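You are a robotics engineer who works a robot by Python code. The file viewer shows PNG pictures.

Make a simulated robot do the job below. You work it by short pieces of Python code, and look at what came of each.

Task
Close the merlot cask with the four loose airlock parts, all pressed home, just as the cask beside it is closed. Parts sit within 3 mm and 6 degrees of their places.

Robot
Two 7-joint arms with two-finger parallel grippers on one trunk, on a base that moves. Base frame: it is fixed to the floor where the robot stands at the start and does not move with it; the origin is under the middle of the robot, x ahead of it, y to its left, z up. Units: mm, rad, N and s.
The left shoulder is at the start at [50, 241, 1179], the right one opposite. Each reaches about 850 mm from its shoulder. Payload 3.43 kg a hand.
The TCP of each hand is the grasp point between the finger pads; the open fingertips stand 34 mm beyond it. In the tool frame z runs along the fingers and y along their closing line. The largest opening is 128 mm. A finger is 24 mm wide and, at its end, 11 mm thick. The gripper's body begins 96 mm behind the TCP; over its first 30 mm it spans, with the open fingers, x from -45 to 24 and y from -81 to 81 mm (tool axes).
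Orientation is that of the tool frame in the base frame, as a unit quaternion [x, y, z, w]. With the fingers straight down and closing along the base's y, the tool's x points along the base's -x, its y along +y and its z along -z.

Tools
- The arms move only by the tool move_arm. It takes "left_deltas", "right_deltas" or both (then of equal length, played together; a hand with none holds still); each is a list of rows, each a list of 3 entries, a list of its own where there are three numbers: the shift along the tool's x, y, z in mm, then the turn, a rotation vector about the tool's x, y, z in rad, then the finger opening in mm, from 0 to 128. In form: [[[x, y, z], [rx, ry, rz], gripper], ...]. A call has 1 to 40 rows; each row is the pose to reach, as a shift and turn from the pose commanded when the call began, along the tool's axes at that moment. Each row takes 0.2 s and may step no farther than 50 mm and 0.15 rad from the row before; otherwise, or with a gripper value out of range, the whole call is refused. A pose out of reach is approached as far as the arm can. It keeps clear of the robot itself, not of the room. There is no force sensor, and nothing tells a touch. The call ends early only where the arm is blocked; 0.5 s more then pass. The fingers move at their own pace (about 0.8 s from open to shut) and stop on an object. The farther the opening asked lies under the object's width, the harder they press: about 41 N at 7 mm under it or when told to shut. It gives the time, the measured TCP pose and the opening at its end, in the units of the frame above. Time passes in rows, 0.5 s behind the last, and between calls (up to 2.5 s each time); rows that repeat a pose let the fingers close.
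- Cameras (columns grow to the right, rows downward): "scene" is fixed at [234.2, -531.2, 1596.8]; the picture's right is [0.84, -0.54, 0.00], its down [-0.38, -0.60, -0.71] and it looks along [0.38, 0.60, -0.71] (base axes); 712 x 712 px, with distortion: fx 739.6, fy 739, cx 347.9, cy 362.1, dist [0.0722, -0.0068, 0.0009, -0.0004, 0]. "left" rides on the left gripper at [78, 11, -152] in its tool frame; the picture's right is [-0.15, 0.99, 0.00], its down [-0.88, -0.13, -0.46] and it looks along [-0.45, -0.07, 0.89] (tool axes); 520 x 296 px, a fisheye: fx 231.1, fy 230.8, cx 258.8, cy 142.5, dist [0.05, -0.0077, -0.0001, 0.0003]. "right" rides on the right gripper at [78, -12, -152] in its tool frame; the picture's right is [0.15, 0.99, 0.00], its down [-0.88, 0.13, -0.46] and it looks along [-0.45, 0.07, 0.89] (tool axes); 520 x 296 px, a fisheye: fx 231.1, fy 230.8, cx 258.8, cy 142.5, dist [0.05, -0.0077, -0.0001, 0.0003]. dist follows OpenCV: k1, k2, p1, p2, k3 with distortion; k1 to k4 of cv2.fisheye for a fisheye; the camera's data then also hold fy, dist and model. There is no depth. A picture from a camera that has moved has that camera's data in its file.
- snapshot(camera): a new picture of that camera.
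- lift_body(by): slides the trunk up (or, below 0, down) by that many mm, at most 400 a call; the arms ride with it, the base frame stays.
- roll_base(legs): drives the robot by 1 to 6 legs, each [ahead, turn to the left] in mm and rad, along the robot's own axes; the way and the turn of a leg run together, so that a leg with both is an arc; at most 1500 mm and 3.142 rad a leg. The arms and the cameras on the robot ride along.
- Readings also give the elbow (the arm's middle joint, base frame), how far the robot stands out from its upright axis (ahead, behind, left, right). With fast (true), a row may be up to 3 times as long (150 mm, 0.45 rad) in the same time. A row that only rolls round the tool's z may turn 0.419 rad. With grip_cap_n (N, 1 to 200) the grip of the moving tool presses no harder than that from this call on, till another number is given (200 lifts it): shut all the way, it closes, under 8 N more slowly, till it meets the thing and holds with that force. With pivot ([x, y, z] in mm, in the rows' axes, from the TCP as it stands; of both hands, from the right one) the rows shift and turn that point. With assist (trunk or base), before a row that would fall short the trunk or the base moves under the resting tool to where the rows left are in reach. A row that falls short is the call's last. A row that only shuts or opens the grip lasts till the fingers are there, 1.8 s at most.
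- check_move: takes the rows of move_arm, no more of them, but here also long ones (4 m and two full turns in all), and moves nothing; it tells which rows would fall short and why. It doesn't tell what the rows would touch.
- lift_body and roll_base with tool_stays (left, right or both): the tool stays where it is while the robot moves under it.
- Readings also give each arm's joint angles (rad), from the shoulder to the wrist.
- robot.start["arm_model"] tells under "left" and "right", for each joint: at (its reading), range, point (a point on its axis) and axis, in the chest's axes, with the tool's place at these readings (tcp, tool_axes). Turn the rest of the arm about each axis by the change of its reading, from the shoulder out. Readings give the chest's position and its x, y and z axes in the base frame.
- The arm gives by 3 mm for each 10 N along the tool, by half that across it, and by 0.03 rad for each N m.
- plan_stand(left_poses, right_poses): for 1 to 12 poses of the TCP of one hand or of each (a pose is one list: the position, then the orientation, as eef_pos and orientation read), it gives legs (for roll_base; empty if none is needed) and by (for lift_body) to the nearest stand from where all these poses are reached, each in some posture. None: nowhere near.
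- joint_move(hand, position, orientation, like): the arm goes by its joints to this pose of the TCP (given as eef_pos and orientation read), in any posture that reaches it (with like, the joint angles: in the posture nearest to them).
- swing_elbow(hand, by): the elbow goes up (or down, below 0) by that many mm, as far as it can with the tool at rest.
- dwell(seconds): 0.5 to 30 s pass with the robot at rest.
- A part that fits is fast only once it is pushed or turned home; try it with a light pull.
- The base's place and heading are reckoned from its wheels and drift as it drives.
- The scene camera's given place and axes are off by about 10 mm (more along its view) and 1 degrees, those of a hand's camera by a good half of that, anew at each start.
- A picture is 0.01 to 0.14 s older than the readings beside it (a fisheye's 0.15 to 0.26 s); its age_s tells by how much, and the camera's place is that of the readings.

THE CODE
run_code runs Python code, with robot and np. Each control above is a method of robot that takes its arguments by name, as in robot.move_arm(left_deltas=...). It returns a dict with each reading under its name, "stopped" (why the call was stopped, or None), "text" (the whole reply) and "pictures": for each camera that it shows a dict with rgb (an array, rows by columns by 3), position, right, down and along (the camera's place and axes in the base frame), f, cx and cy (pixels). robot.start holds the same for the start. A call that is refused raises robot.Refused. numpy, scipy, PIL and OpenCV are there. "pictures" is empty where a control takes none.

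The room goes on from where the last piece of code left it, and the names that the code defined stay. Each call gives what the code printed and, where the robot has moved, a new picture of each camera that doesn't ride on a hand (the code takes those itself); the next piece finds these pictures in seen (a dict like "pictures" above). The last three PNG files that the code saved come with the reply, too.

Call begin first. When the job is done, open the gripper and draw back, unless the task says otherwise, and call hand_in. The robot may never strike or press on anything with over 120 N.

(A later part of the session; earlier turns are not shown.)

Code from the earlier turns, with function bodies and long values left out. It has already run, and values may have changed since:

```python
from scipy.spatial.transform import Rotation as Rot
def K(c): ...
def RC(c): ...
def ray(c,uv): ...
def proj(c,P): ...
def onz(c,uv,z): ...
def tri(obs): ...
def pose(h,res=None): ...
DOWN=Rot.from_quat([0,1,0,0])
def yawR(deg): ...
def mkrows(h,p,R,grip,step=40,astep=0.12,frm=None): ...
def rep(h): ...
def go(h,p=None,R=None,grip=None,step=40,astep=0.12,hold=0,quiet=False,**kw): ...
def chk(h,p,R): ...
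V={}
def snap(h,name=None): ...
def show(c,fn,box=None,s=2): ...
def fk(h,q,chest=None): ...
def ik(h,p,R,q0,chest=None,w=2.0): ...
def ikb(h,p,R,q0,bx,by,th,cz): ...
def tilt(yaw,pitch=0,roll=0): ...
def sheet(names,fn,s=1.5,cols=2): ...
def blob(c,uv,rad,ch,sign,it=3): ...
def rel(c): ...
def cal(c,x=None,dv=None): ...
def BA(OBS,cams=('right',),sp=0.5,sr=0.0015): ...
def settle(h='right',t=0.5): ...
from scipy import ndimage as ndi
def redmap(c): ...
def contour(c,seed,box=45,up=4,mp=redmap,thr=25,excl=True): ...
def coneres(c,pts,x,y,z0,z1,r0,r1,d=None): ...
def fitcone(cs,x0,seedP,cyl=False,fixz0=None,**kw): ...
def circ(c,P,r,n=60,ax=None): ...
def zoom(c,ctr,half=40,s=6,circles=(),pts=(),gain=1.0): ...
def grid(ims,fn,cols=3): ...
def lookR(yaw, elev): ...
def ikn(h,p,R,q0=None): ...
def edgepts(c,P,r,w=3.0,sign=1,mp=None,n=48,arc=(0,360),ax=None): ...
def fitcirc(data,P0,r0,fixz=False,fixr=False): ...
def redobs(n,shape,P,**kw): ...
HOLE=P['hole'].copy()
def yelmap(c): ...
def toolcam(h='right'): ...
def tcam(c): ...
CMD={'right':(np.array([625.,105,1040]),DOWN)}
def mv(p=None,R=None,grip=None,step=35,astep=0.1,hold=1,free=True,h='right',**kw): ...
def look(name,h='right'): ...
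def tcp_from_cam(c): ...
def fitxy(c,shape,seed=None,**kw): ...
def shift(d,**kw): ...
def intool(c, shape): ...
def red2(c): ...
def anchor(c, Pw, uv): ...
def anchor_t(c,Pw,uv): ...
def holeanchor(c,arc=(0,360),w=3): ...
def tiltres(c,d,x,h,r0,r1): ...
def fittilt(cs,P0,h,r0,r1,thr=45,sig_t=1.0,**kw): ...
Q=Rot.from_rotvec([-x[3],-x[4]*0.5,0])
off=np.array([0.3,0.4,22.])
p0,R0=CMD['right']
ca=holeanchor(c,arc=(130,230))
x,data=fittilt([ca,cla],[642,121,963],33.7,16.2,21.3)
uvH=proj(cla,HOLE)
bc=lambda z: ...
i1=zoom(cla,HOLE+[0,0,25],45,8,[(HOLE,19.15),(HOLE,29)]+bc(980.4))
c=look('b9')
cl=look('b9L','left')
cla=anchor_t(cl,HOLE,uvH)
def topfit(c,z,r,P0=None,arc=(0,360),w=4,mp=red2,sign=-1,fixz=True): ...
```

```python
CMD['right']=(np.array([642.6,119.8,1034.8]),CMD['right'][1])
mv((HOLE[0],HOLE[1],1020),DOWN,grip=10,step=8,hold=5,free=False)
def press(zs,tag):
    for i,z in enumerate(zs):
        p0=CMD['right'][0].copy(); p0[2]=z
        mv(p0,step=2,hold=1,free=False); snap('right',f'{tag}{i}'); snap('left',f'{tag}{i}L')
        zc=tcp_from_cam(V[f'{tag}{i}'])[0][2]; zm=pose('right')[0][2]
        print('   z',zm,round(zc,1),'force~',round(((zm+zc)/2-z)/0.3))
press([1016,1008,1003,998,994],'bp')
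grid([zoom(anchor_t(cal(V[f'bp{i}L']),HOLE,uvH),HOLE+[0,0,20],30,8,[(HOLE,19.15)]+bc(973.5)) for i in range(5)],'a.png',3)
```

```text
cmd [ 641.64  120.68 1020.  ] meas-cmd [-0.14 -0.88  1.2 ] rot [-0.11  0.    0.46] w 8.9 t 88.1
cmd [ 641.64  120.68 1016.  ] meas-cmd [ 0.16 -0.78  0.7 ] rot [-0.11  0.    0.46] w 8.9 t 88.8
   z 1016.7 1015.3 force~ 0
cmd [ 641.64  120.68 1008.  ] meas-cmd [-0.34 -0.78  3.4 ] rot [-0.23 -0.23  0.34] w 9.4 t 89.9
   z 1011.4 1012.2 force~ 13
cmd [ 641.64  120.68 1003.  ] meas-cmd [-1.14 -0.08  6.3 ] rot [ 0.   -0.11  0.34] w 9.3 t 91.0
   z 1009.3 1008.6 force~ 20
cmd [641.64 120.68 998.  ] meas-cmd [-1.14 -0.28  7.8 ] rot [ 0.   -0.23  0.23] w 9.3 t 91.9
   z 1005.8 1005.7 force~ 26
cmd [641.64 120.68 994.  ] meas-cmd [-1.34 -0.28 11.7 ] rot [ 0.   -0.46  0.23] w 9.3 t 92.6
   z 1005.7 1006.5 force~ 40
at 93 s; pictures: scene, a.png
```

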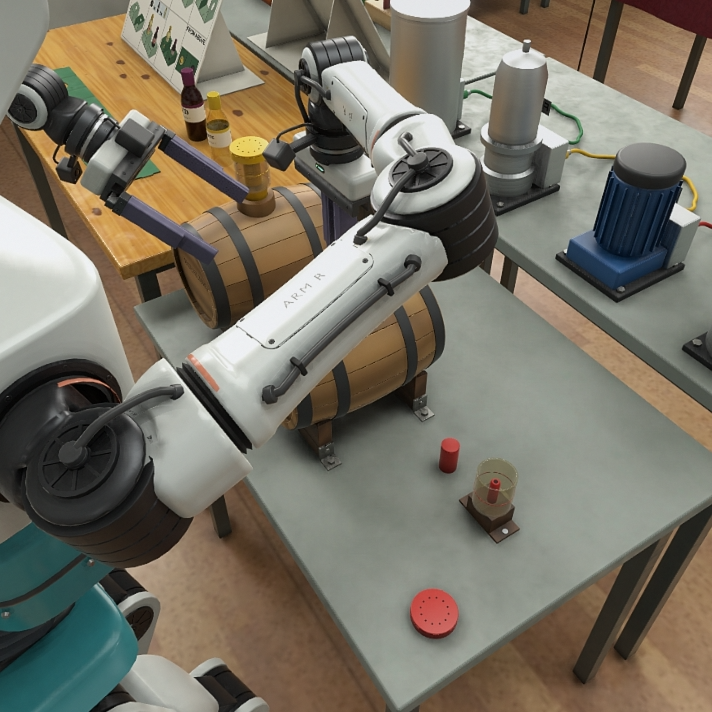

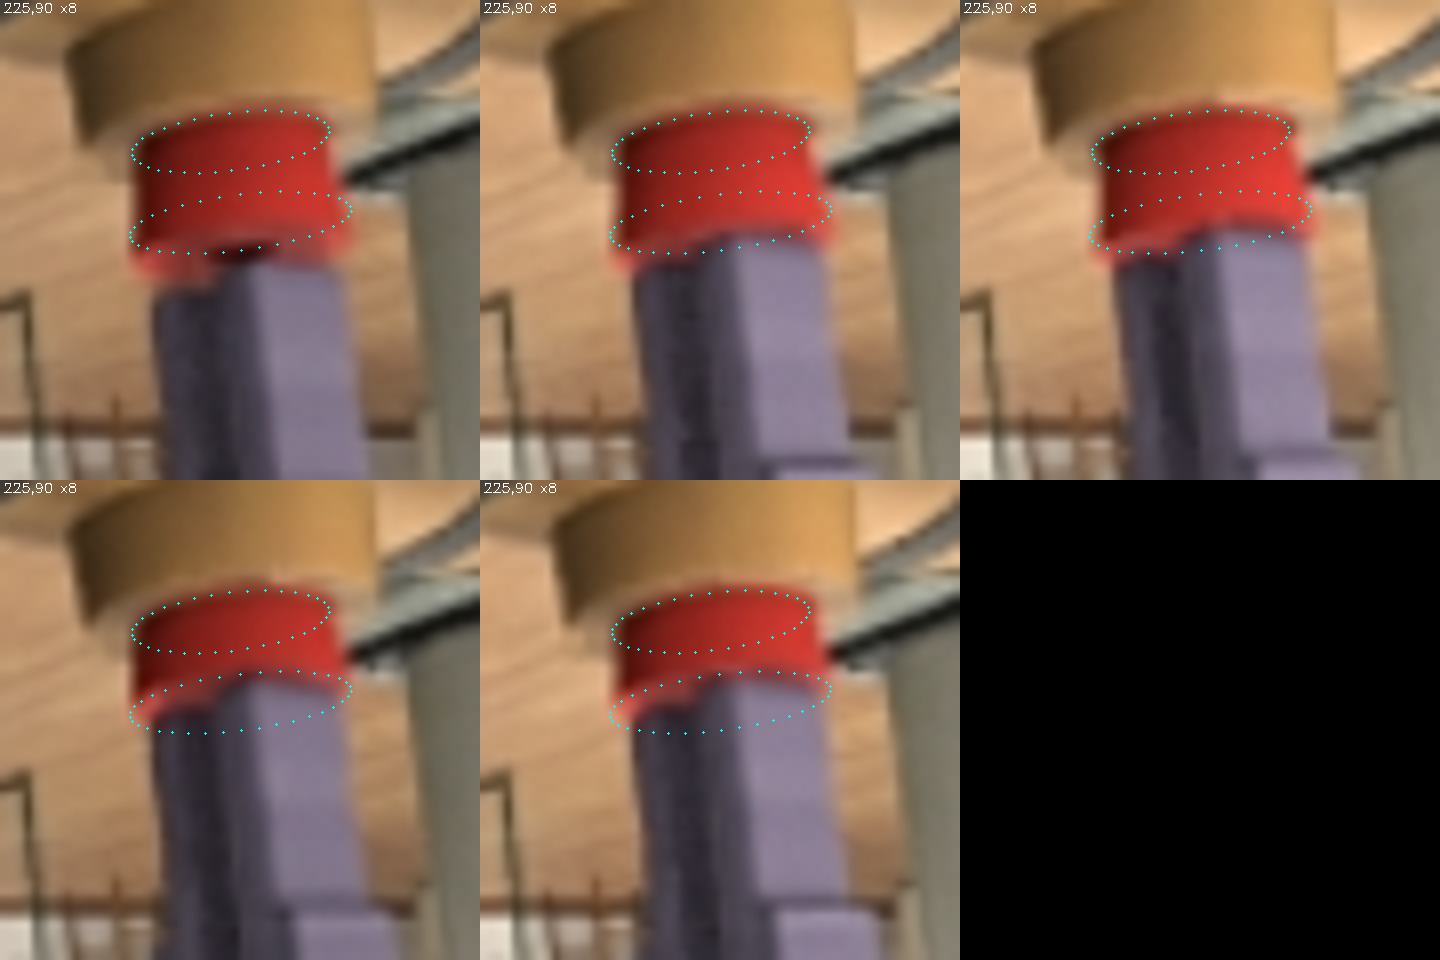

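```python
mv((HOLE[0],HOLE[1],1030),DOWN,step=6,free=False)
mv(grip=76,hold=0); settle()
c=look('b10'); cl=look('b10L','left'); cla=anchor_t(cl,HOLE,uvH)
print(topfit(c,973.2,21.2),pose('right')[0],tcp_from_cam(V['b10'])[0])
BT=np.r_[HOLE[:2],973.2]
grid([zoom(cla,HOLE+[0,0,15],30,12,[(HOLE,19.15),(HOLE,29)]+bc(973.2)),zoom(c,BT,36,10,[(BT,6.5)]+bc(973.2))],'a.png',2)
```

```text
cmd [ 641.64  120.68 1030.  ] meas-cmd [-1.74 -0.18 -0.2 ] rot [-0.11  0.    0.34] w 9.1 t 94.1
cmd [ 641.64  120.68 1030.  ] meas-cmd [-1.64 -0.28  0.1 ] rot [-0.11  0.11  0.34] w 76.1 t 95.3
(array([641.18, 119.32, 973.2 ]), np.float64(0.19194246369185503)) [ 640.   120.4 1030. ] [ 641.76  119.62 1030.74]
at 96 s; pictures: scene, a.png
```

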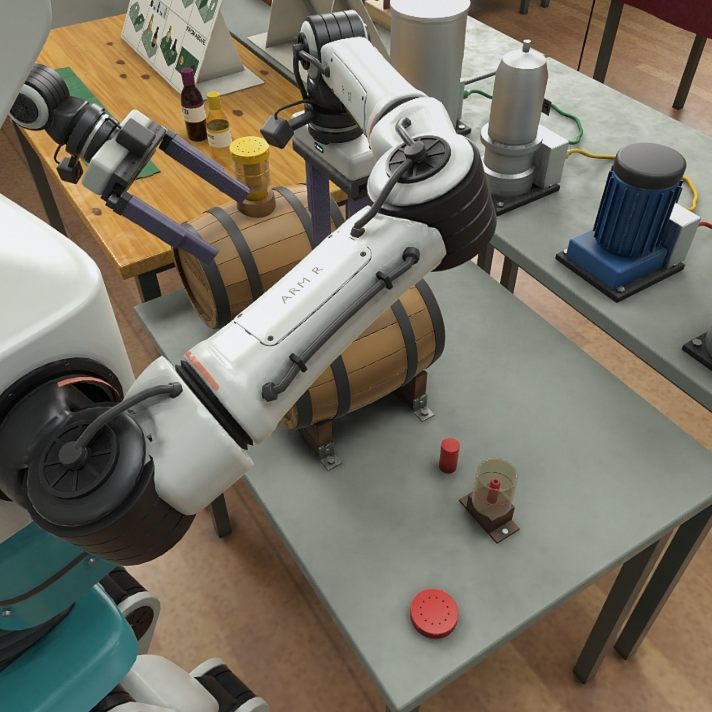

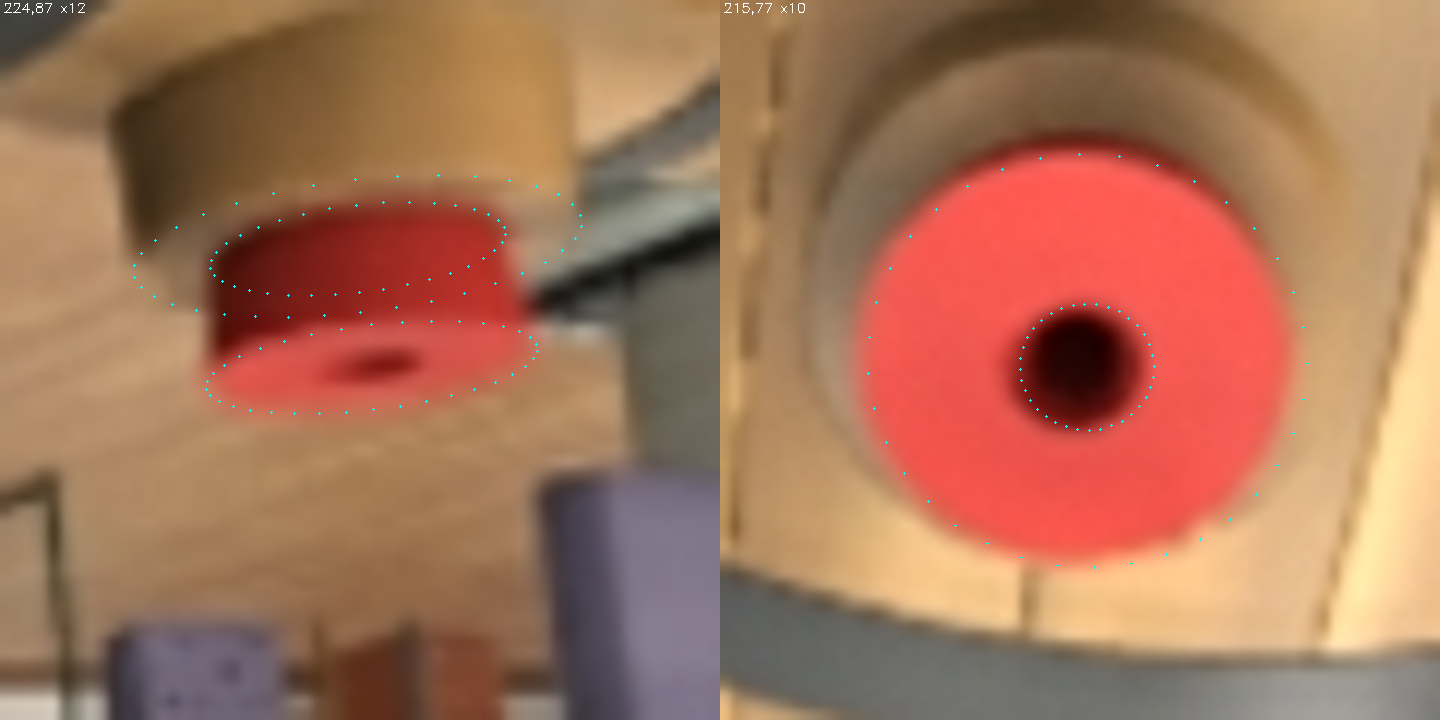

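```python
mv((640,110,1075),DOWN)
mv((680,-170,1060),DOWN,step=30)
mv((686.4,-170.4,870),DOWN,step=30); settle(); c=look('u0')
def tubefit(c,z,P0):
    q_=np.r_[P0[:2],z]; u=blob(c,proj(c,q_),4,0,-1)
    return onz(c,u,z)
print(pose('right')[0],tcp_from_cam(V['u0'])[0])
CUP=np.array([686.4,-170.4])
cupc=lambda x,y,z0:[((x,y,z0),25.5),((x,y,z0+28),25.5),((x,y,z0+60),25.5),((x,y,z0+44),5.5)]
grid([zoom(c,(*CUP,790),70,6,cupc(*CUP,754))],'a.png',1)
```

```text
cmd [ 640.  110. 1075.] meas-cmd [0.2 0.6 2.2] rot [-0.11  0.11  0.23] w 76.1 t 96.9
cmd [ 680. -170. 1060.] meas-cmd [ 1.2  0.2 -0.6] rot [ 0.23 -0.11 -0.34] w 76.1 t 99.4
cmd [ 686.4 -170.4  870. ] meas-cmd [-1.7 -0.5 -1.7] rot [ 0.11 -0.11 -0.34] w 76.1 t 101.2
[ 684.7 -170.9  868.5] [ 685.83 -170.72  868.88]
at 102 s; pictures: scene, a.png
```

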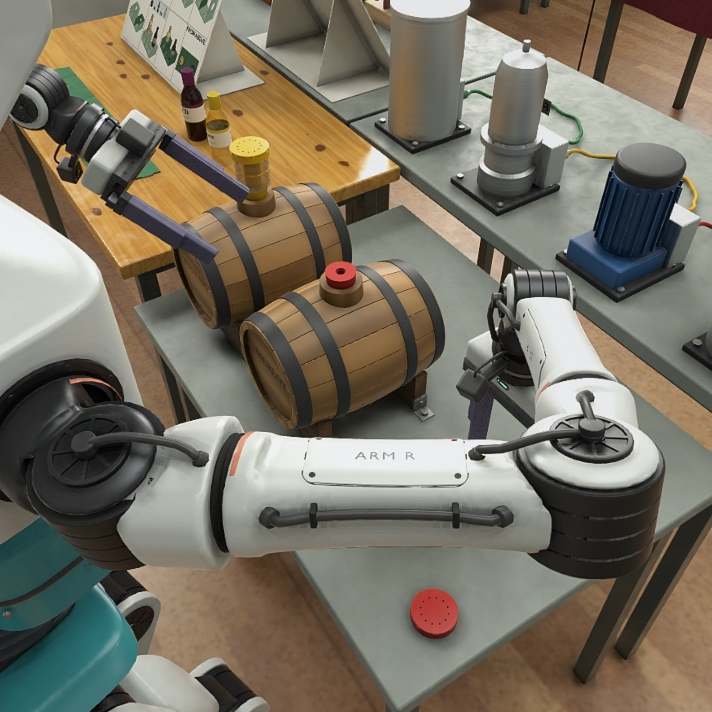

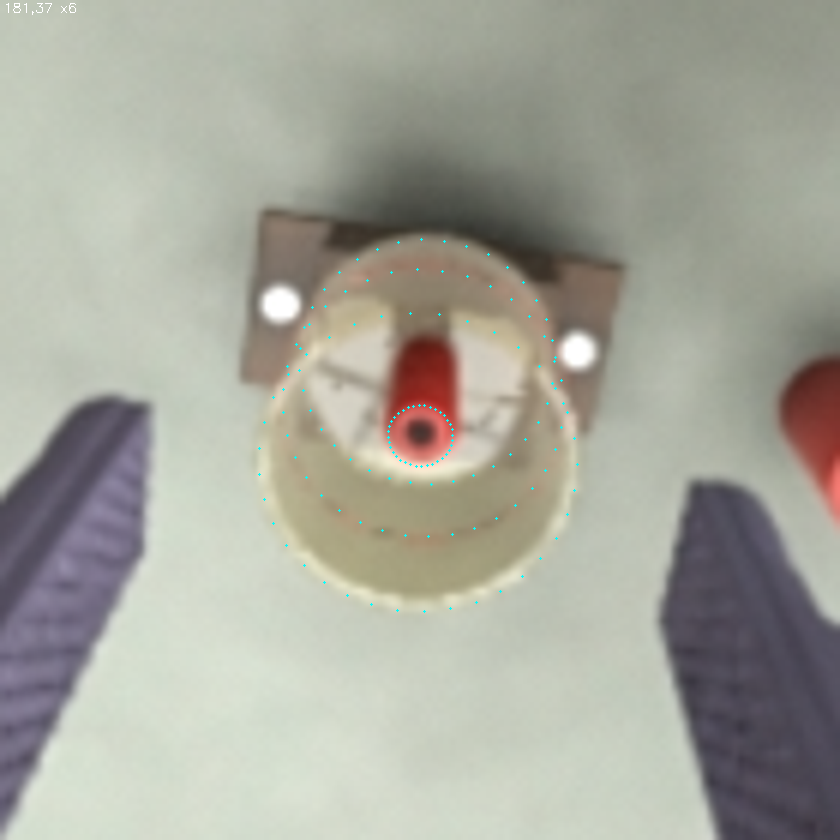

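```python
mv((686.9,-170.2,810.5),DOWN,step=15); settle(); c=look('u1')
zc=0.5*(pose('right')[0][2]+tcp_from_cam(V['u1'])[0][2])
t=tcam(c); u=blob(t,proj(t,(0,0,zc-798)),5,0,-1)
print(pose('right')[0],tcp_from_cam(V['u1'])[0],'tube in tool',onz(t,u,zc-798),u,'world',onz(c,u,798))
tc=lambda x,y,zc:[((x,y,zc-754),25.5),((x,y,zc-782),25.5),((x,y,zc-814),25.5),((x,y,zc-798),5.5)]
grid([zoom(t,(0,0,20),70,6,tc(0,0,zc))],'a.png',1)
```

```text
cmd [ 686.9 -170.2  810.5] meas-cmd [-0.5  0.   0. ] rot [0.11 0.11 0.23] w 76.1 t 102.9
[ 686.4 -170.1  810.7] [ 688.08 -169.8   810.41] tube in tool [ 1.16  0.08 12.55] [248.53 131.08] world [ 686.82 -169.7   798.  ]
at 103 s; pictures: scene, a.png
```

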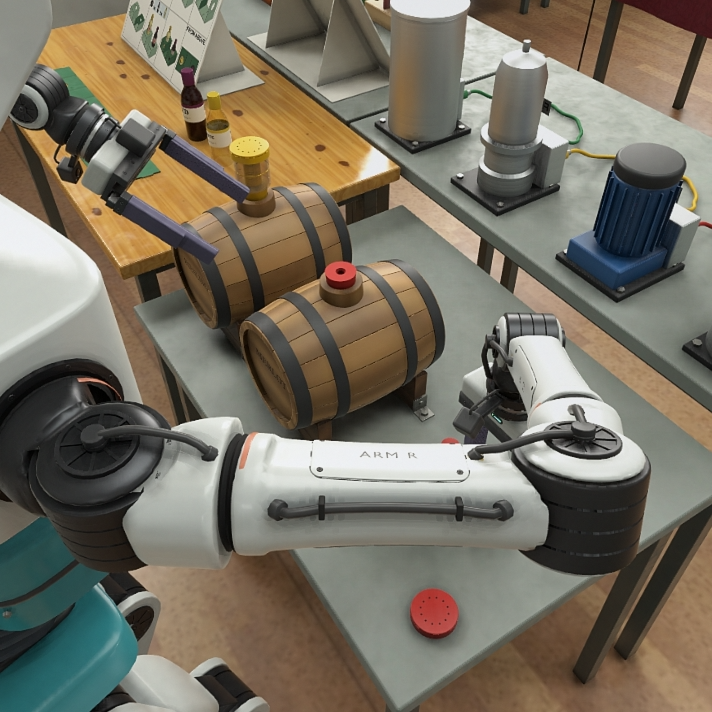

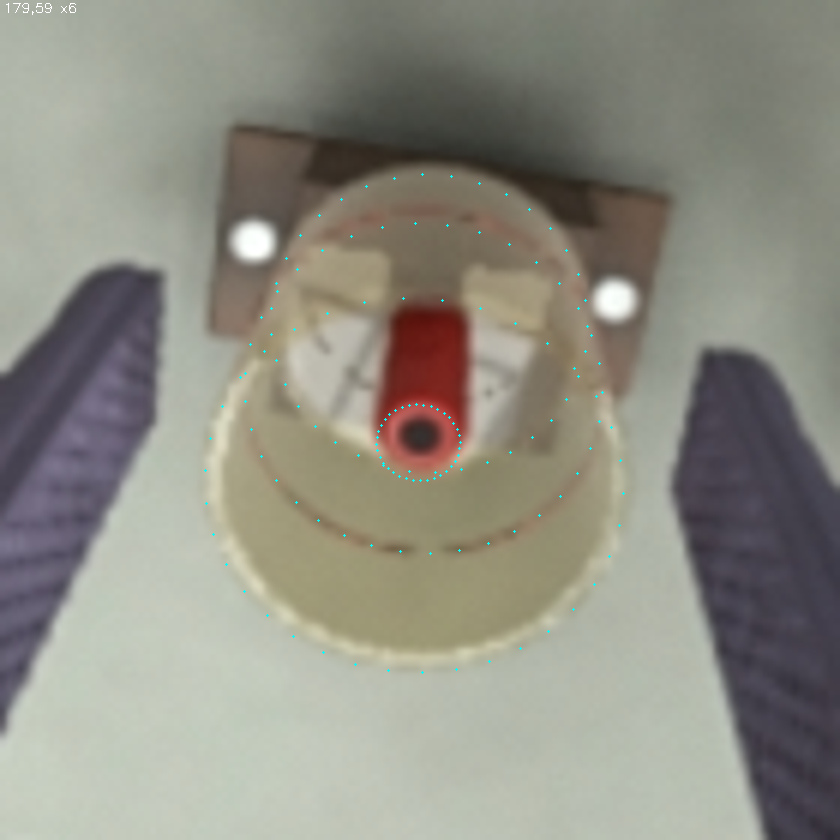

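```python
shift((-0.9,0,0),free=False)
mv(grip=40,hold=0,free=False); settle(); c=look('u2')
shift((0,0,15),step=5,free=False); c=look('u3')
shift((0,0,45),step=10,free=False); settle(); c=look('u4')
for n in ('u2','u3','u4'):
    t=tcam(V[n]); u=blob(t,proj(t,(0,0,zc-798)),5,0,-1); print(onz(t,u,zc-798),u)
grid([zoom(tcam(V[n]),(0,0,20),60,6,tc(0.3,0,zc)) for n in ('u2','u4')],'a.png',2)
```

```text
cmd [ 685.85 -170.2   810.5 ] meas-cmd [0.65 0.   0.3 ] rot [0.08 0.08 0.16] w 76.1 t 103.9
cmd [ 685.85 -170.2   810.5 ] meas-cmd [ 0.65 -0.1   0.2 ] rot [0.08 0.08 0.16] w 50.6 t 104.9
cmd [ 685.85 -170.2   825.5 ] meas-cmd [ 0.05 -0.8   0.9 ] rot [0.08 0.08 0.16] w 50.6 t 106.7
cmd [ 685.85 -170.2   870.5 ] meas-cmd [-0.35  0.6   0.1 ] rot [0.19 0.08 0.16] w 50.6 t 108.2
[ 1.28 -0.03 12.55] [248.42 130.93]
[ 1.25 -0.   12.55] [248.45 130.96]
[ 1.25  0.01 12.55] [248.46 130.97]
at 109 s; pictures: scene, a.png
```

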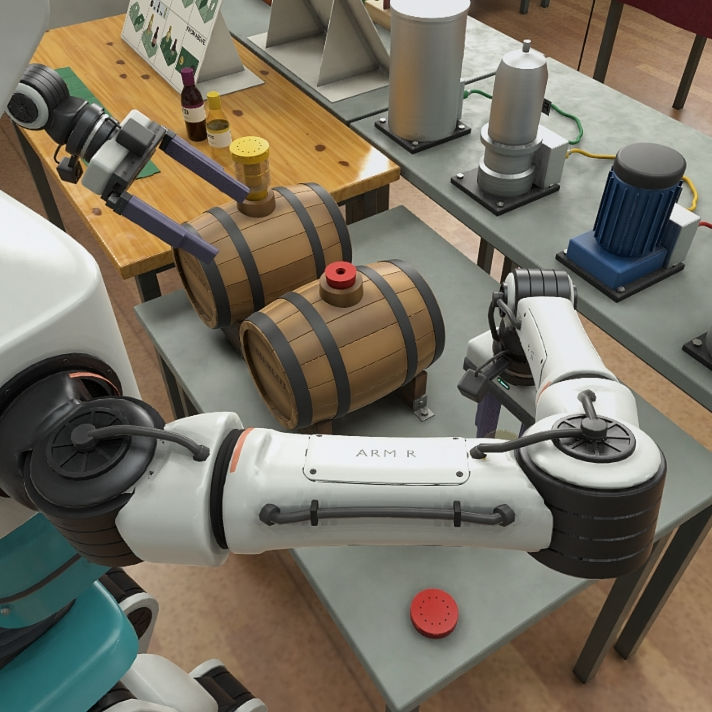

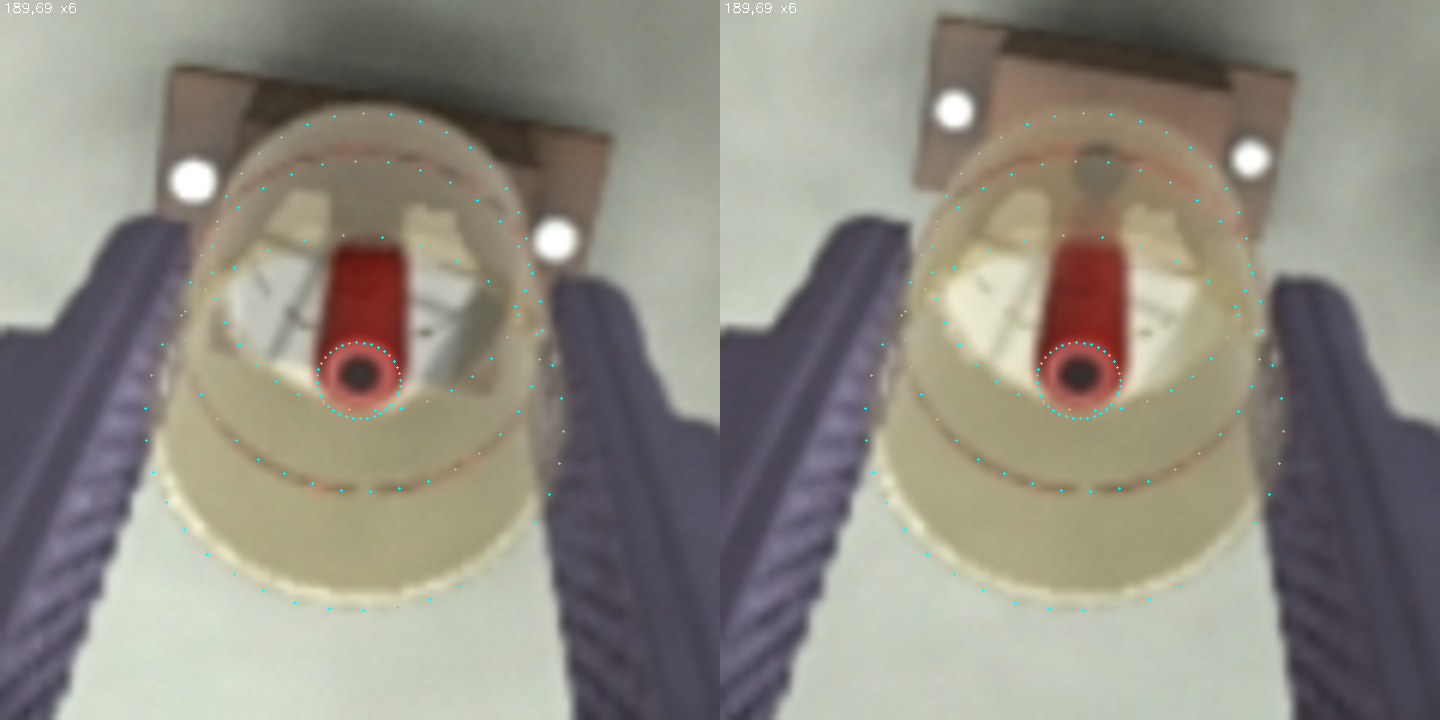

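```python
mv((680,-170,1105),DOWN,step=25)
mv((642.8,120.7,1105),DOWN,step=25)
mv((642.8,120.7,1075),DOWN,step=10); settle()
c=look('u5'); cl=look('u5L','left'); cla=anchor_t(cl,HOLE,uvH)
zt=0.5*(pose('right')[0][2]+tcp_from_cam(V['u5'])[0][2])
t=tcam(c); u=blob(t,proj(t,(0,0,zc-798)),5,0,-1); print(onz(t,u,zc-798),u,pose('right')[0],tcp_from_cam(V['u5'])[0])
grid([zoom(cla,BT+[0,0,35],45,8,bc(973.2)+cupc(*HOLE[:2],zt-56.5)),zoom(c,BT+[0,0,40],60,6,[(BT,6.5)]+bc(973.2))],'a.png',2)
```

```text
cmd [ 680. -170. 1105.] meas-cmd [-0.4  0.6 -0.5] rot [0.23 0.11 0.23] w 50.6 t 111.0
cmd [ 642.8  120.7 1105. ] meas-cmd [-0.2  0.7 -0.8] rot [0.23 0.   0.23] w 50.6 t 114.0
cmd [ 642.8  120.7 1075. ] meas-cmd [-0.6  0.2 -0.7] rot [-0.11 -0.34 -0.11] w 50.6 t 114.9
[ 1.24  0.   12.55] [248.45 130.98] [ 642.1  121.  1074.6] [ 645.01  120.84 1074.07]
at 115 s; pictures: scene, a.png
```

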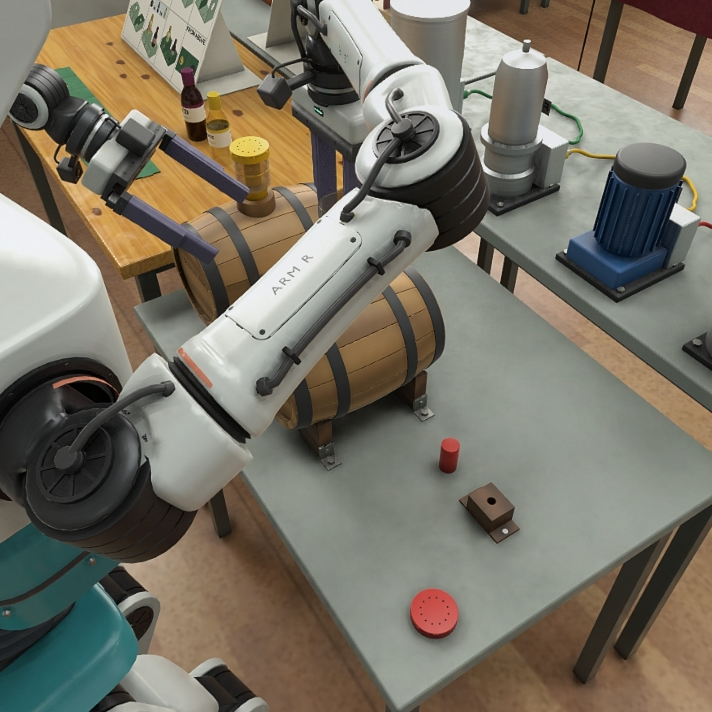

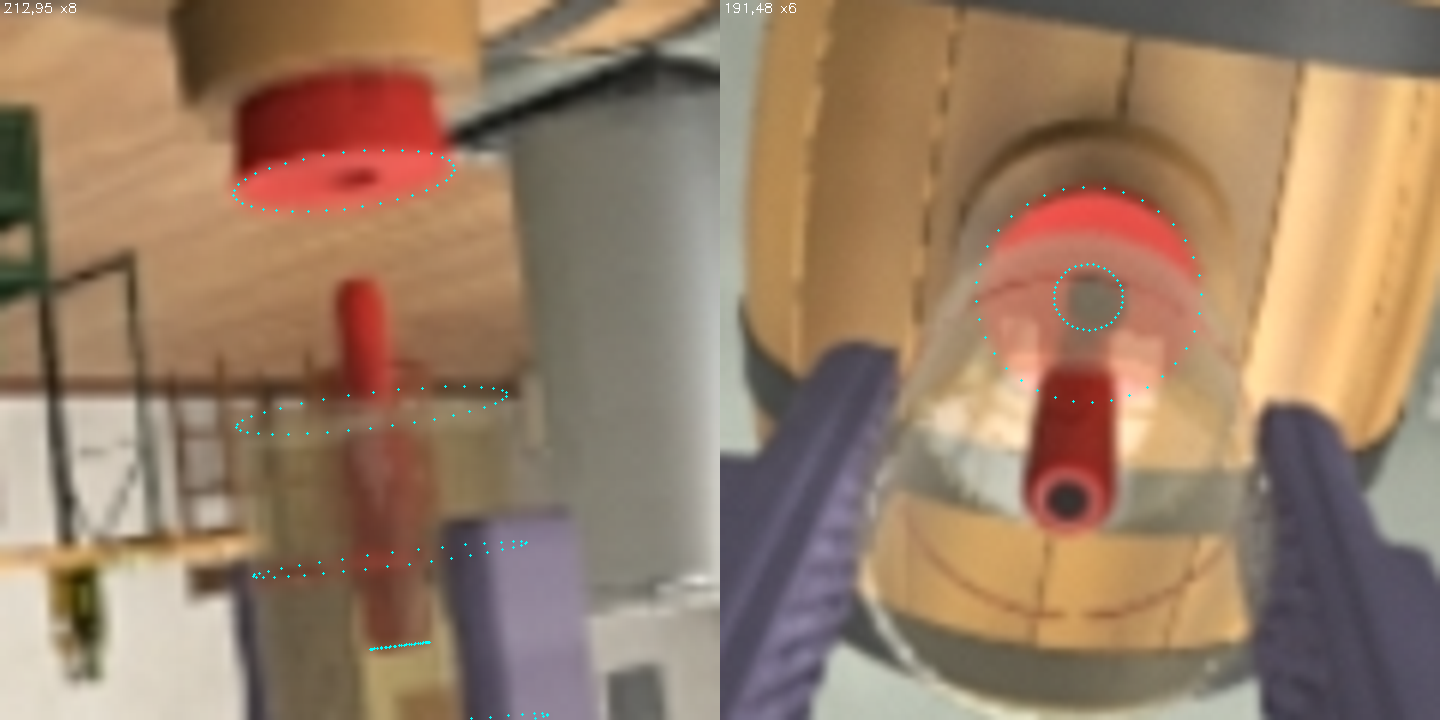

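```python
def lateral(c,z,half=9,mp=red2,ctr=None):
    # lateral offset (mm, along the camera's horizontal) of a red body at height z from the hole's axis
    ctr=HOLE[:2] if ctr is None else ctr
    v=np.r_[ctr-c['position'][:2],0]; v/=np.linalg.norm(v); n=np.array([-v[1],v[0],0])
    s=np.linspace(-half,half,201); uv=proj(c,np.r_[ctr,z]+s[:,None]*n)
    pr=ndi.map_coordinates(mp(c),[uv[:,1],uv[:,0]],order=1)
    mid=np.percentile(pr,85); i0=np.argmax(ndi.gaussian_filter1d(pr,10))
    l_=0.5*(mid+pr[:8].mean()); r_=0.5*(mid+pr[-8:].mean())
    a=s[np.where(pr>l_)[0][0]]; b=s[np.where(pr>r_)[0][-1]]
    return round((a+b)/2,2),round(b-a,1),n[:2]
print([lateral(cla,z) for z in (997,1003,1010)],[lateral(cla,z,27) for z in (966,969,972)])
shift((-0.5,0,-15),step=5,free=False); settle()
c=look('u6'); cl=look('u6L','left'); cla=anchor_t(cl,HOLE,uvH)
print([lateral(cla,z) for z in (983,988,995)],[lateral(cla,z,27) for z in (966,969,972)])
for n in ('u5','u6'):
    t=tcam(V[n]); z_=0.5*(V[n]['tp'][2]+tcp_from_cam(V[n])[0][2])
    print(n,z_,topfit(t,z_-973.2,21.2,P0=np.array([1.,0]),arc=(-50,50),w=3),tcp_from_cam(V[n])[0],V[n]['tp'])
grid([zoom(cla,BT+[0,0,15],30,12,bc(973.2)+[((*HOLE[:2],980),4.7)]),zoom(t,(0,0,60),45,8,[((1.24,0,z_-973.2),21.2),((1.24,0,z_-973.2),6.5),((1.24,0,z_-957.2),29)])],'a.png',2)
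```

```text
[(np.float64(0.81), np.float64(8.1), array([0.75, 0.66])), (np.float64(0.72), np.float64(8.3), array([0.75, 0.66])), (np.float64(0.85), np.float64(8.9), array([0.75, 0.66]))] [(np.float64(1.49), np.float64(38.1), array([0.75, 0.66])), (np.float64(0.54), np.float64(40.5), array([0.75, 0.66])), (np.float64(0.0), np.float64(41.0), array([0.75, 0.66]))]
cmd [ 642.12  120.76 1059.79] meas-cmd [ 0.98  0.34 -0.59] rot [-0.08 -0.24 -0.08] w 50.6 t 116.5
[(np.float64(1.03), np.float64(8.4), array([0.75, 0.66])), (np.float64(1.03), np.float64(8.5), array([0.75, 0.66])), (np.float64(0.81), np.float64(8.8), array([0.75, 0.66]))] [(np.float64(1.62), np.float64(37.8), array([0.75, 0.66])), (np.float64(0.54), np.float64(40.5), array([0.75, 0.66])), (np.float64(0.0), np.float64(41.0), array([0.75, 0.66]))]
u5 1074.334510076574 (array([  3.25,   0.88, 101.13]), np.float64(0.14492807858626985)) [ 645.01  120.84 1074.07] [ 642.1  121.  1074.6]
u6 1059.1950219970759 (array([ 3.61,  0.58, 86.  ]), np.float64(0.011003666145966238)) [ 644.03  121.81 1059.09] [ 643.1  121.1 1059.3]
at 117 s; pictures: scene, a.png
```

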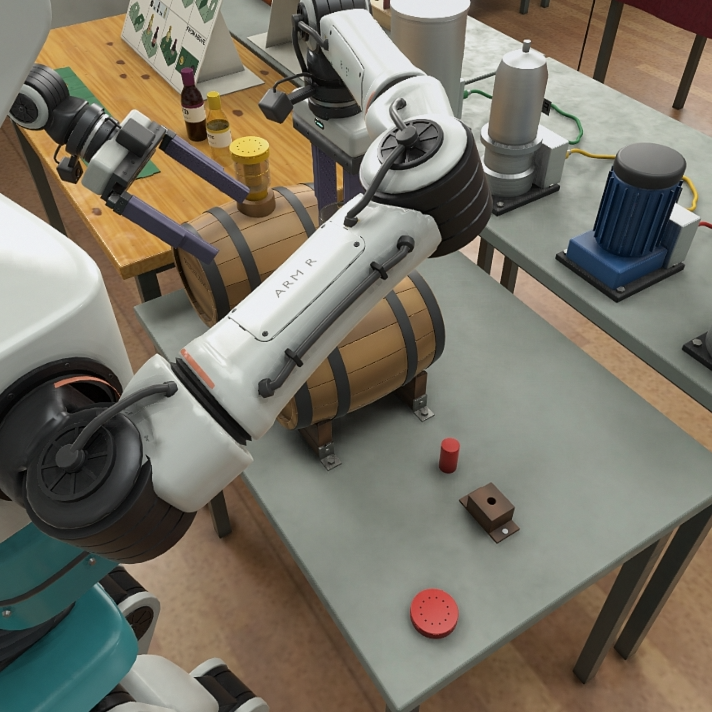

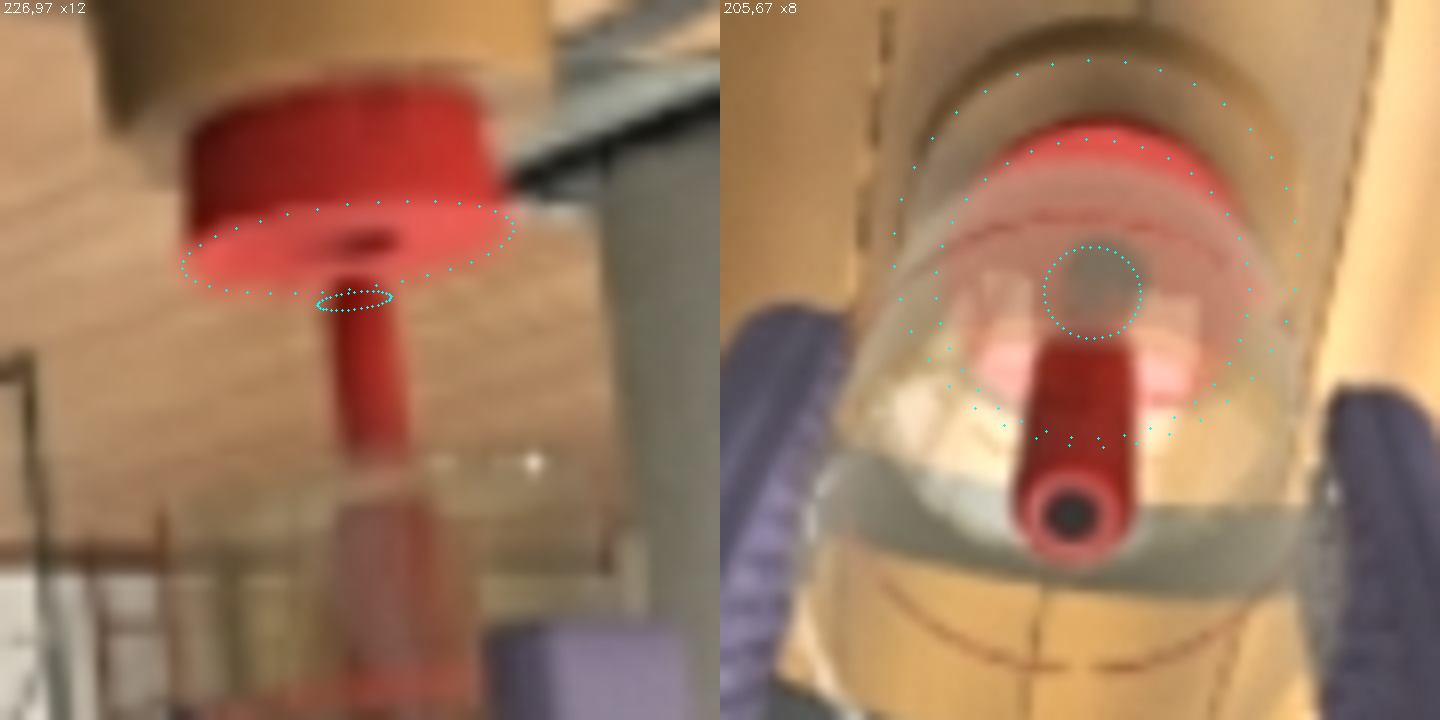

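```python
shift((-1.8,0.5,-2),step=5,free=False); settle()
c=look('u7'); cl=look('u7L','left'); cla=anchor_t(cl,HOLE,uvH)
print([lateral(cla,z)[:2] for z in (981,986,993)],[lateral(cla,z,27)[:2] for z in (969,972)])
n='u7';t=tcam(V[n]); z_=0.5*(V[n]['tp'][2]+tcp_from_cam(V[n])[0][2])
print(n,z_,topfit(t,z_-973.2,21.2,P0=np.array([1.,0]),arc=(-50,50),w=3),tcp_from_cam(V[n])[0],V[n]['tp'])
grid([zoom(cla,BT+[0,0,15],30,12,bc(973.2)+[((*HOLE[:2],980),4.7)]),zoom(t,(0,0,60),45,8,[((1.24,0,z_-973.2),21.2),((1.24,0,z_-973.2),6.5),((1.24,0,z_-957.2),29)])],'a.png',2)
```

```text
cmd [ 640.32  121.26 1057.79] meas-cmd [-0.62  0.04 -0.19] rot [-0.08 -0.24 -0.08] w 50.6 t 117.8
[(np.float64(-0.41), np.float64(8.4)), (np.float64(-0.5), np.float64(8.6)), (np.float64(-0.36), np.float64(8.1))] [(np.float64(0.54), np.float64(40.5)), (np.float64(-0.13), np.float64(41.3))]
u7 1057.591934180663 (array([ 2.  ,  0.77, 84.39]), np.float64(0.15095301506588804)) [ 641.44  120.55 1057.48] [ 639.6  121.4 1057.7]
at 118 s; pictures: scene, a.png
```

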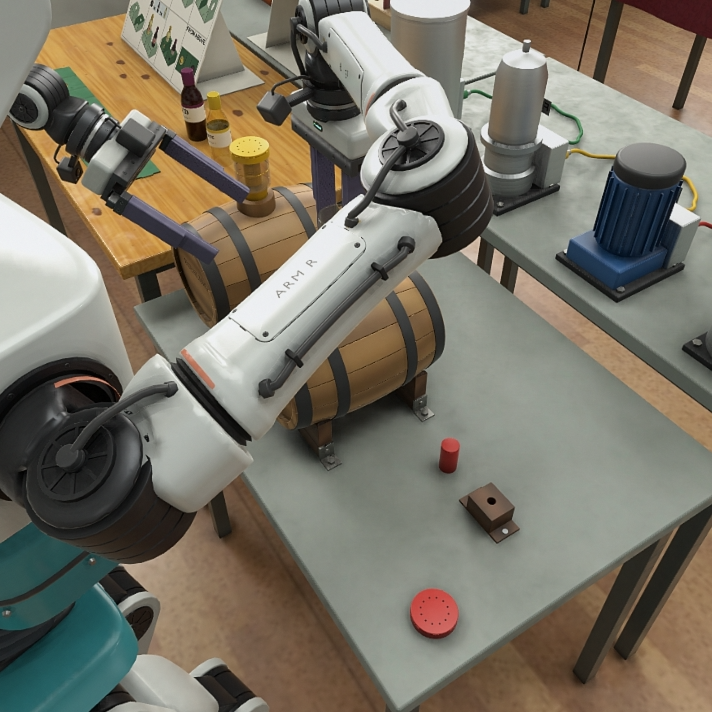

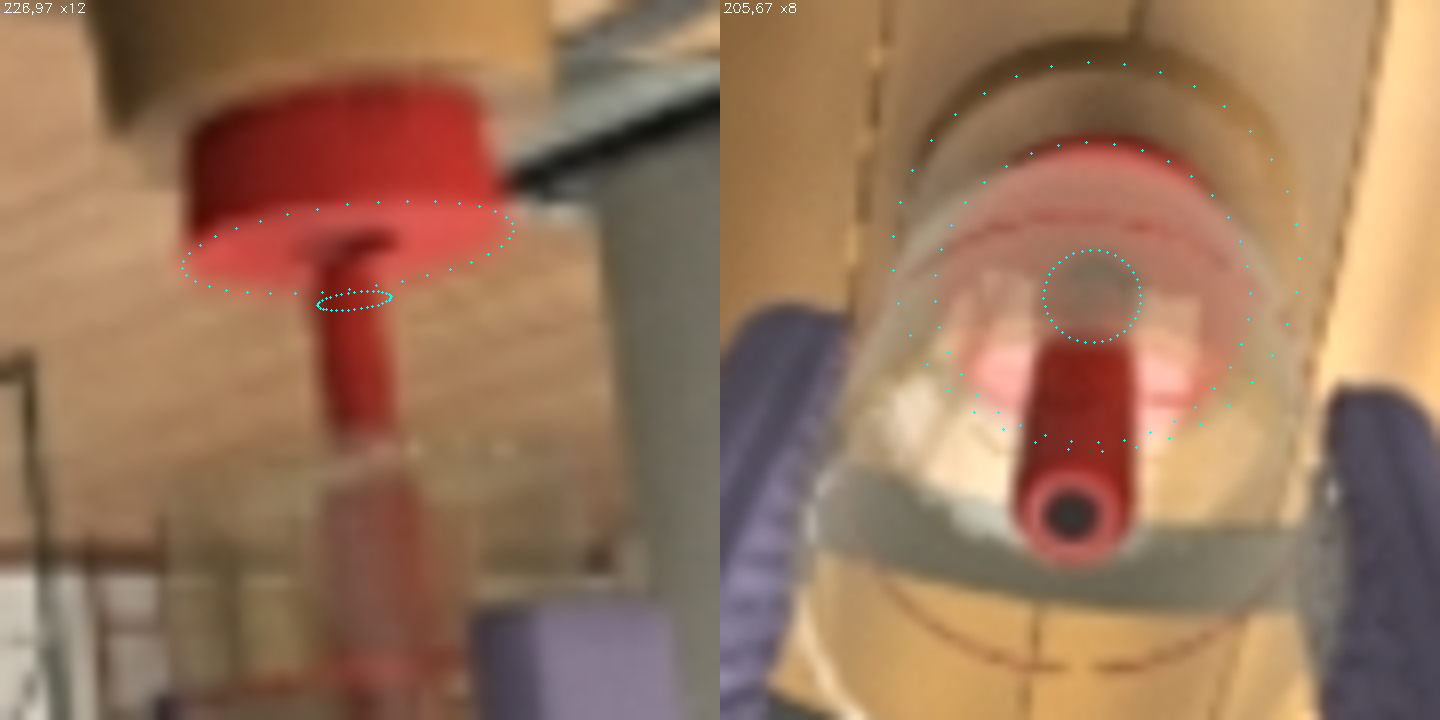

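```python
shift((0,0.6,-2),step=5,free=False)
press([1049,1041,1034],'up')
def lv(n,z=25,half=30,s=8,cs=()): return zoom(anchor_t(cal(V[n]),HOLE,uvH),HOLE+[0,0,z],half,s,cs)
for i in range(3):
    t=tcam(V[f'up{i}']); print(blob(t,proj(t,(0,0,zc-798)),5,0,-1))
grid([lv(f'up{i}L',35,35,7,bc(973.2)) for i in range(3)],'a.png',3)
```

```text
cmd [ 640.32  121.86 1055.79] meas-cmd [ 1.38  1.44 -1.49] rot [-0.08 -0.24 -0.08] w 50.6 t 118.8
cmd [ 640.32  121.86 1049.  ] meas-cmd [ 0.38 -0.96 -0.4 ] rot [-0.08 -0.24 -0.08] w 50.6 t 120.0
   z 1048.6 1048.7 force~ -1
cmd [ 640.32  121.86 1041.  ] meas-cmd [ 0.38 -0.26  1.3 ] rot [-0.19 -0.47 -0.19] w 50.6 t 121.1
   z 1042.3 1041.8 force~ 3
cmd [ 640.32  121.86 1034.  ] meas-cmd [1.08 0.44 0.4 ] rot [-0.19 -0.58 -0.31] w 50.6 t 122.5
   z 1034.4 1034.9 force~ 2
[248.43 130.99]
[248.43 130.99]
[248.46 131.  ]
at 122 s; pictures: scene, a.png
```

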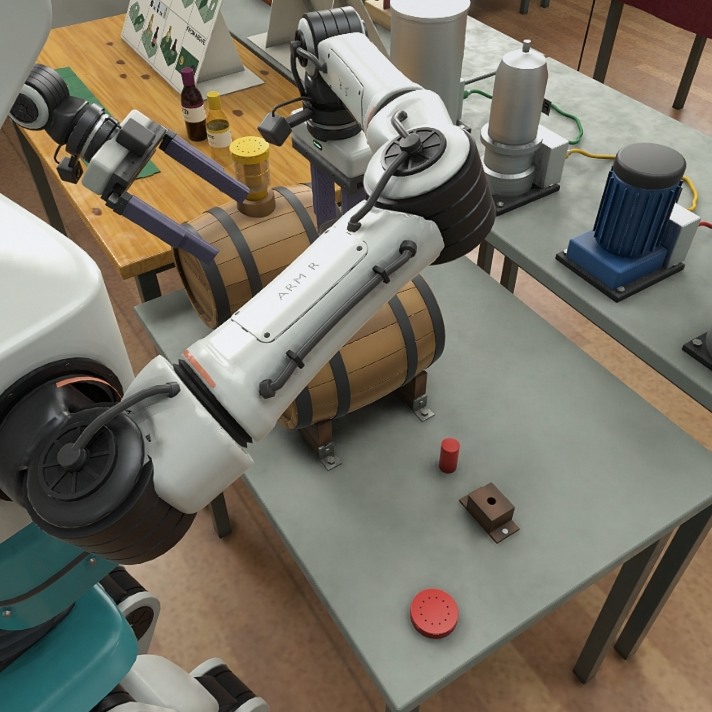

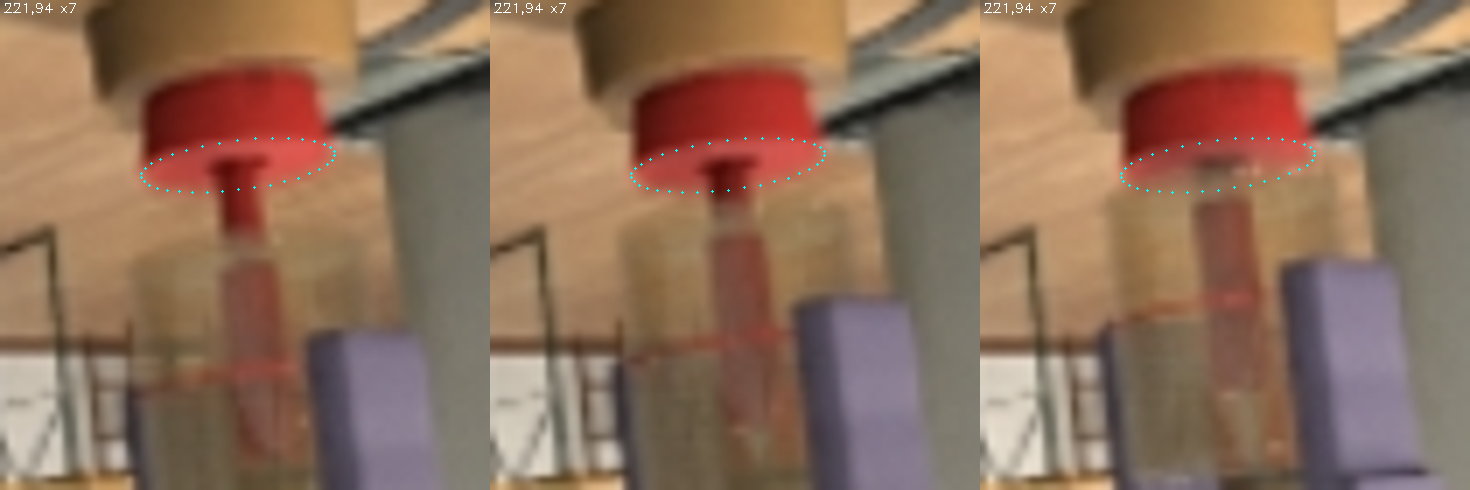

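```python
press([1029,1025,1021,1018],'uq')
for i in range(4):
    t=tcam(V[f'uq{i}']); print(blob(t,proj(t,(0,0,zc-798)),5,0,-1))
grid([lv(f'uq{i}L',35,35,7,bc(973.2)+[((*HOLE[:2],1001.5),25.5)]) for i in range(4)],'a.png',2)
```

```text
cmd [ 640.32  121.86 1029.  ] meas-cmd [ 1.18 -1.06  2.5 ] rot [-0.08 -0.58 -0.31] w 50.6 t 123.3
   z 1031.5 1030.1 force~ 6
cmd [ 640.32  121.86 1025.  ] meas-cmd [ 1.38 -0.86  3.5 ] rot [ 0.15 -0.7  -0.08] w 50.6 t 124.0
   z 1028.5 1029.2 force~ 13
cmd [ 640.32  121.86 1021.  ] meas-cmd [ 1.38 -0.76  7.4 ] rot [ 0.03 -0.7  -0.08] w 50.6 t 124.7
   z 1028.4 1029.3 force~ 26
cmd [ 640.32  121.86 1018.  ] meas-cmd [ 1.38 -0.76 10.4 ] rot [ 0.03 -0.7  -0.08] w 50.6 t 125.4
   z 1028.4 1029.3 force~ 36
[248.44 131.  ]
[248.43 131.01]
[248.42 131.01]
[248.44 131.  ]
at 125 s; pictures: scene, a.png
```

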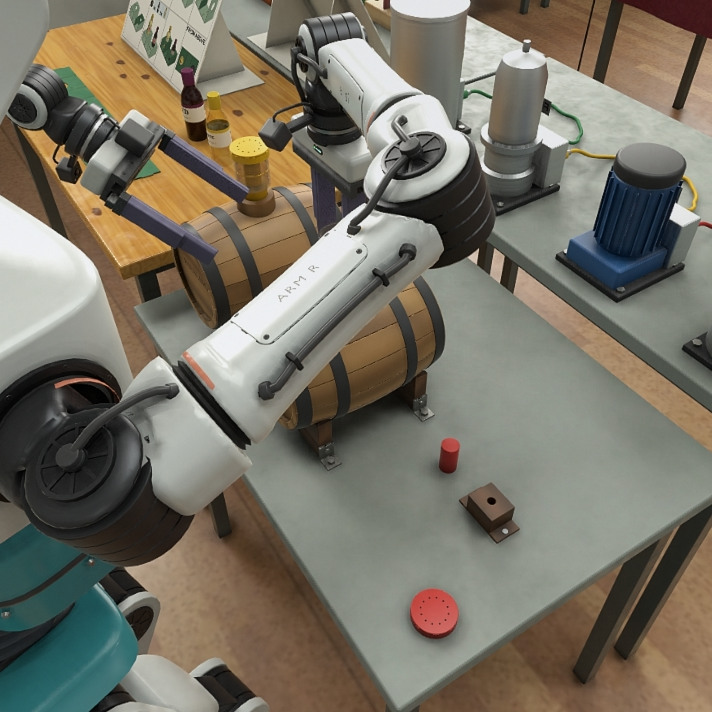

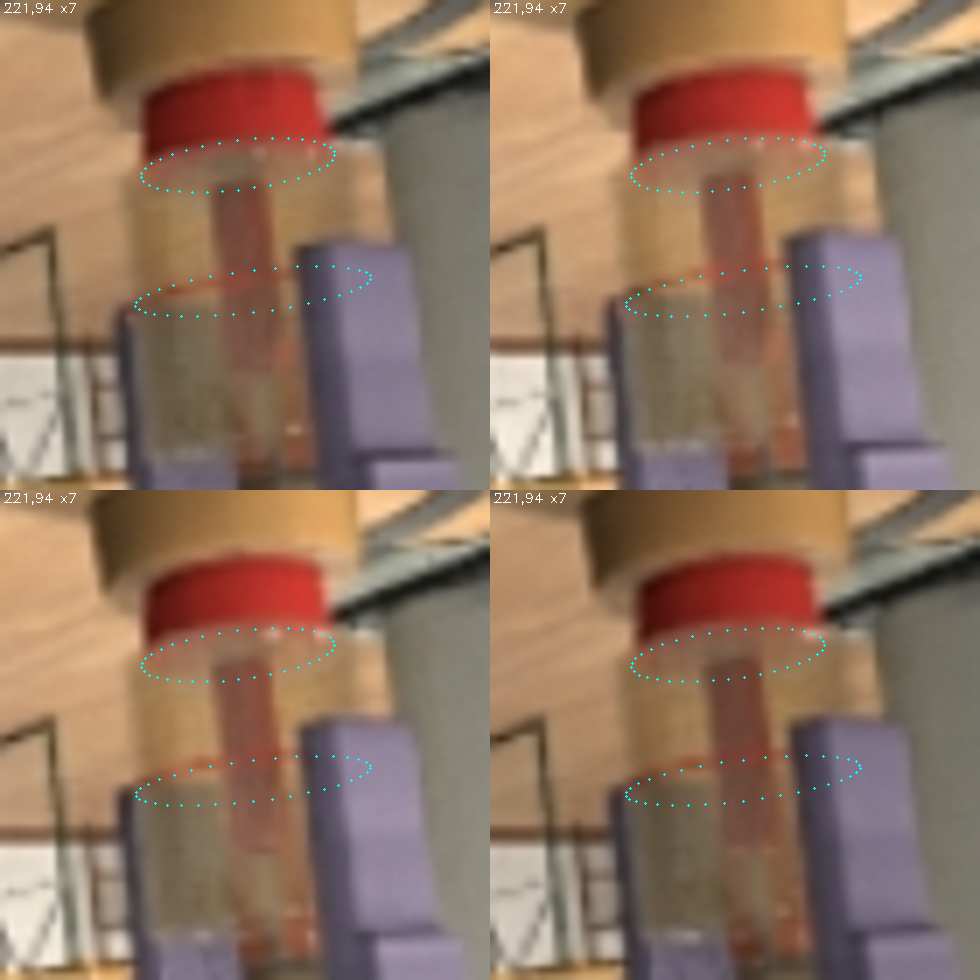

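```python
press([1028.5,1030.5,1021],'ur')
press([1028.3],'us')
mv(grip=76,hold=0,free=False)
shift((0,0,60),step=12,free=False); settle()
c=look('u8'); cl=look('u8L','left'); cla=anchor_t(cl,HOLE,uvH)
u=blob(c,proj(c,(*HOLE[:2],1017.2)),5,0,-1); print('tube',onz(c,u,1017.2),pose('right')[0],tcp_from_cam(V['u8'])[0])
grid([lv('u8L',45,45,8,bc(973.2)+cupc(*HOLE[:2],973.2)),zoom(c,BT+[0,0,40],60,6,cupc(*HOLE[:2],973.2))],'a.png',2)
```

```text
cmd [ 640.32  121.86 1028.5 ] meas-cmd [ 1.58 -0.66 -0.1 ] rot [-0.19 -0.47 -0.19] w 50.6 t 126.9
   z 1028.4 1029.5 force~ 1
cmd [ 640.32  121.86 1030.5 ] meas-cmd [ 1.68 -0.66 -2.  ] rot [-0.19 -0.36 -0.08] w 50.6 t 127.4
   z 1028.5 1029.6 force~ -5
cmd [ 640.32  121.86 1021.  ] meas-cmd [ 1.58 -0.76  7.5 ] rot [-0.08 -0.47 -0.08] w 50.6 t 128.7
   z 1028.5 1029.6 force~ 27
cmd [ 640.32  121.86 1028.3 ] meas-cmd [ 1.68 -0.66  0.2 ] rot [-0.19 -0.36 -0.08] w 50.6 t 129.8
   z 1028.5 1029.6 force~ 2
cmd [ 640.32  121.86 1028.3 ] meas-cmd [-0.62  0.44 -1.9 ] rot [-0.31  0.1  -0.2 ] w 75.8 t 130.6
cmd [ 640.32  121.86 1088.3 ] meas-cmd [ 0.88 -0.16  0.  ] rot [-0.19  0.1  -0.2 ] w 75.8 t 132.2
tube [ 640.88  120.76 1017.2 ] [ 641.2  121.7 1088.1] [ 641.53  120.32 1088.41]
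at 133 s; pictures: scene, a.png
```

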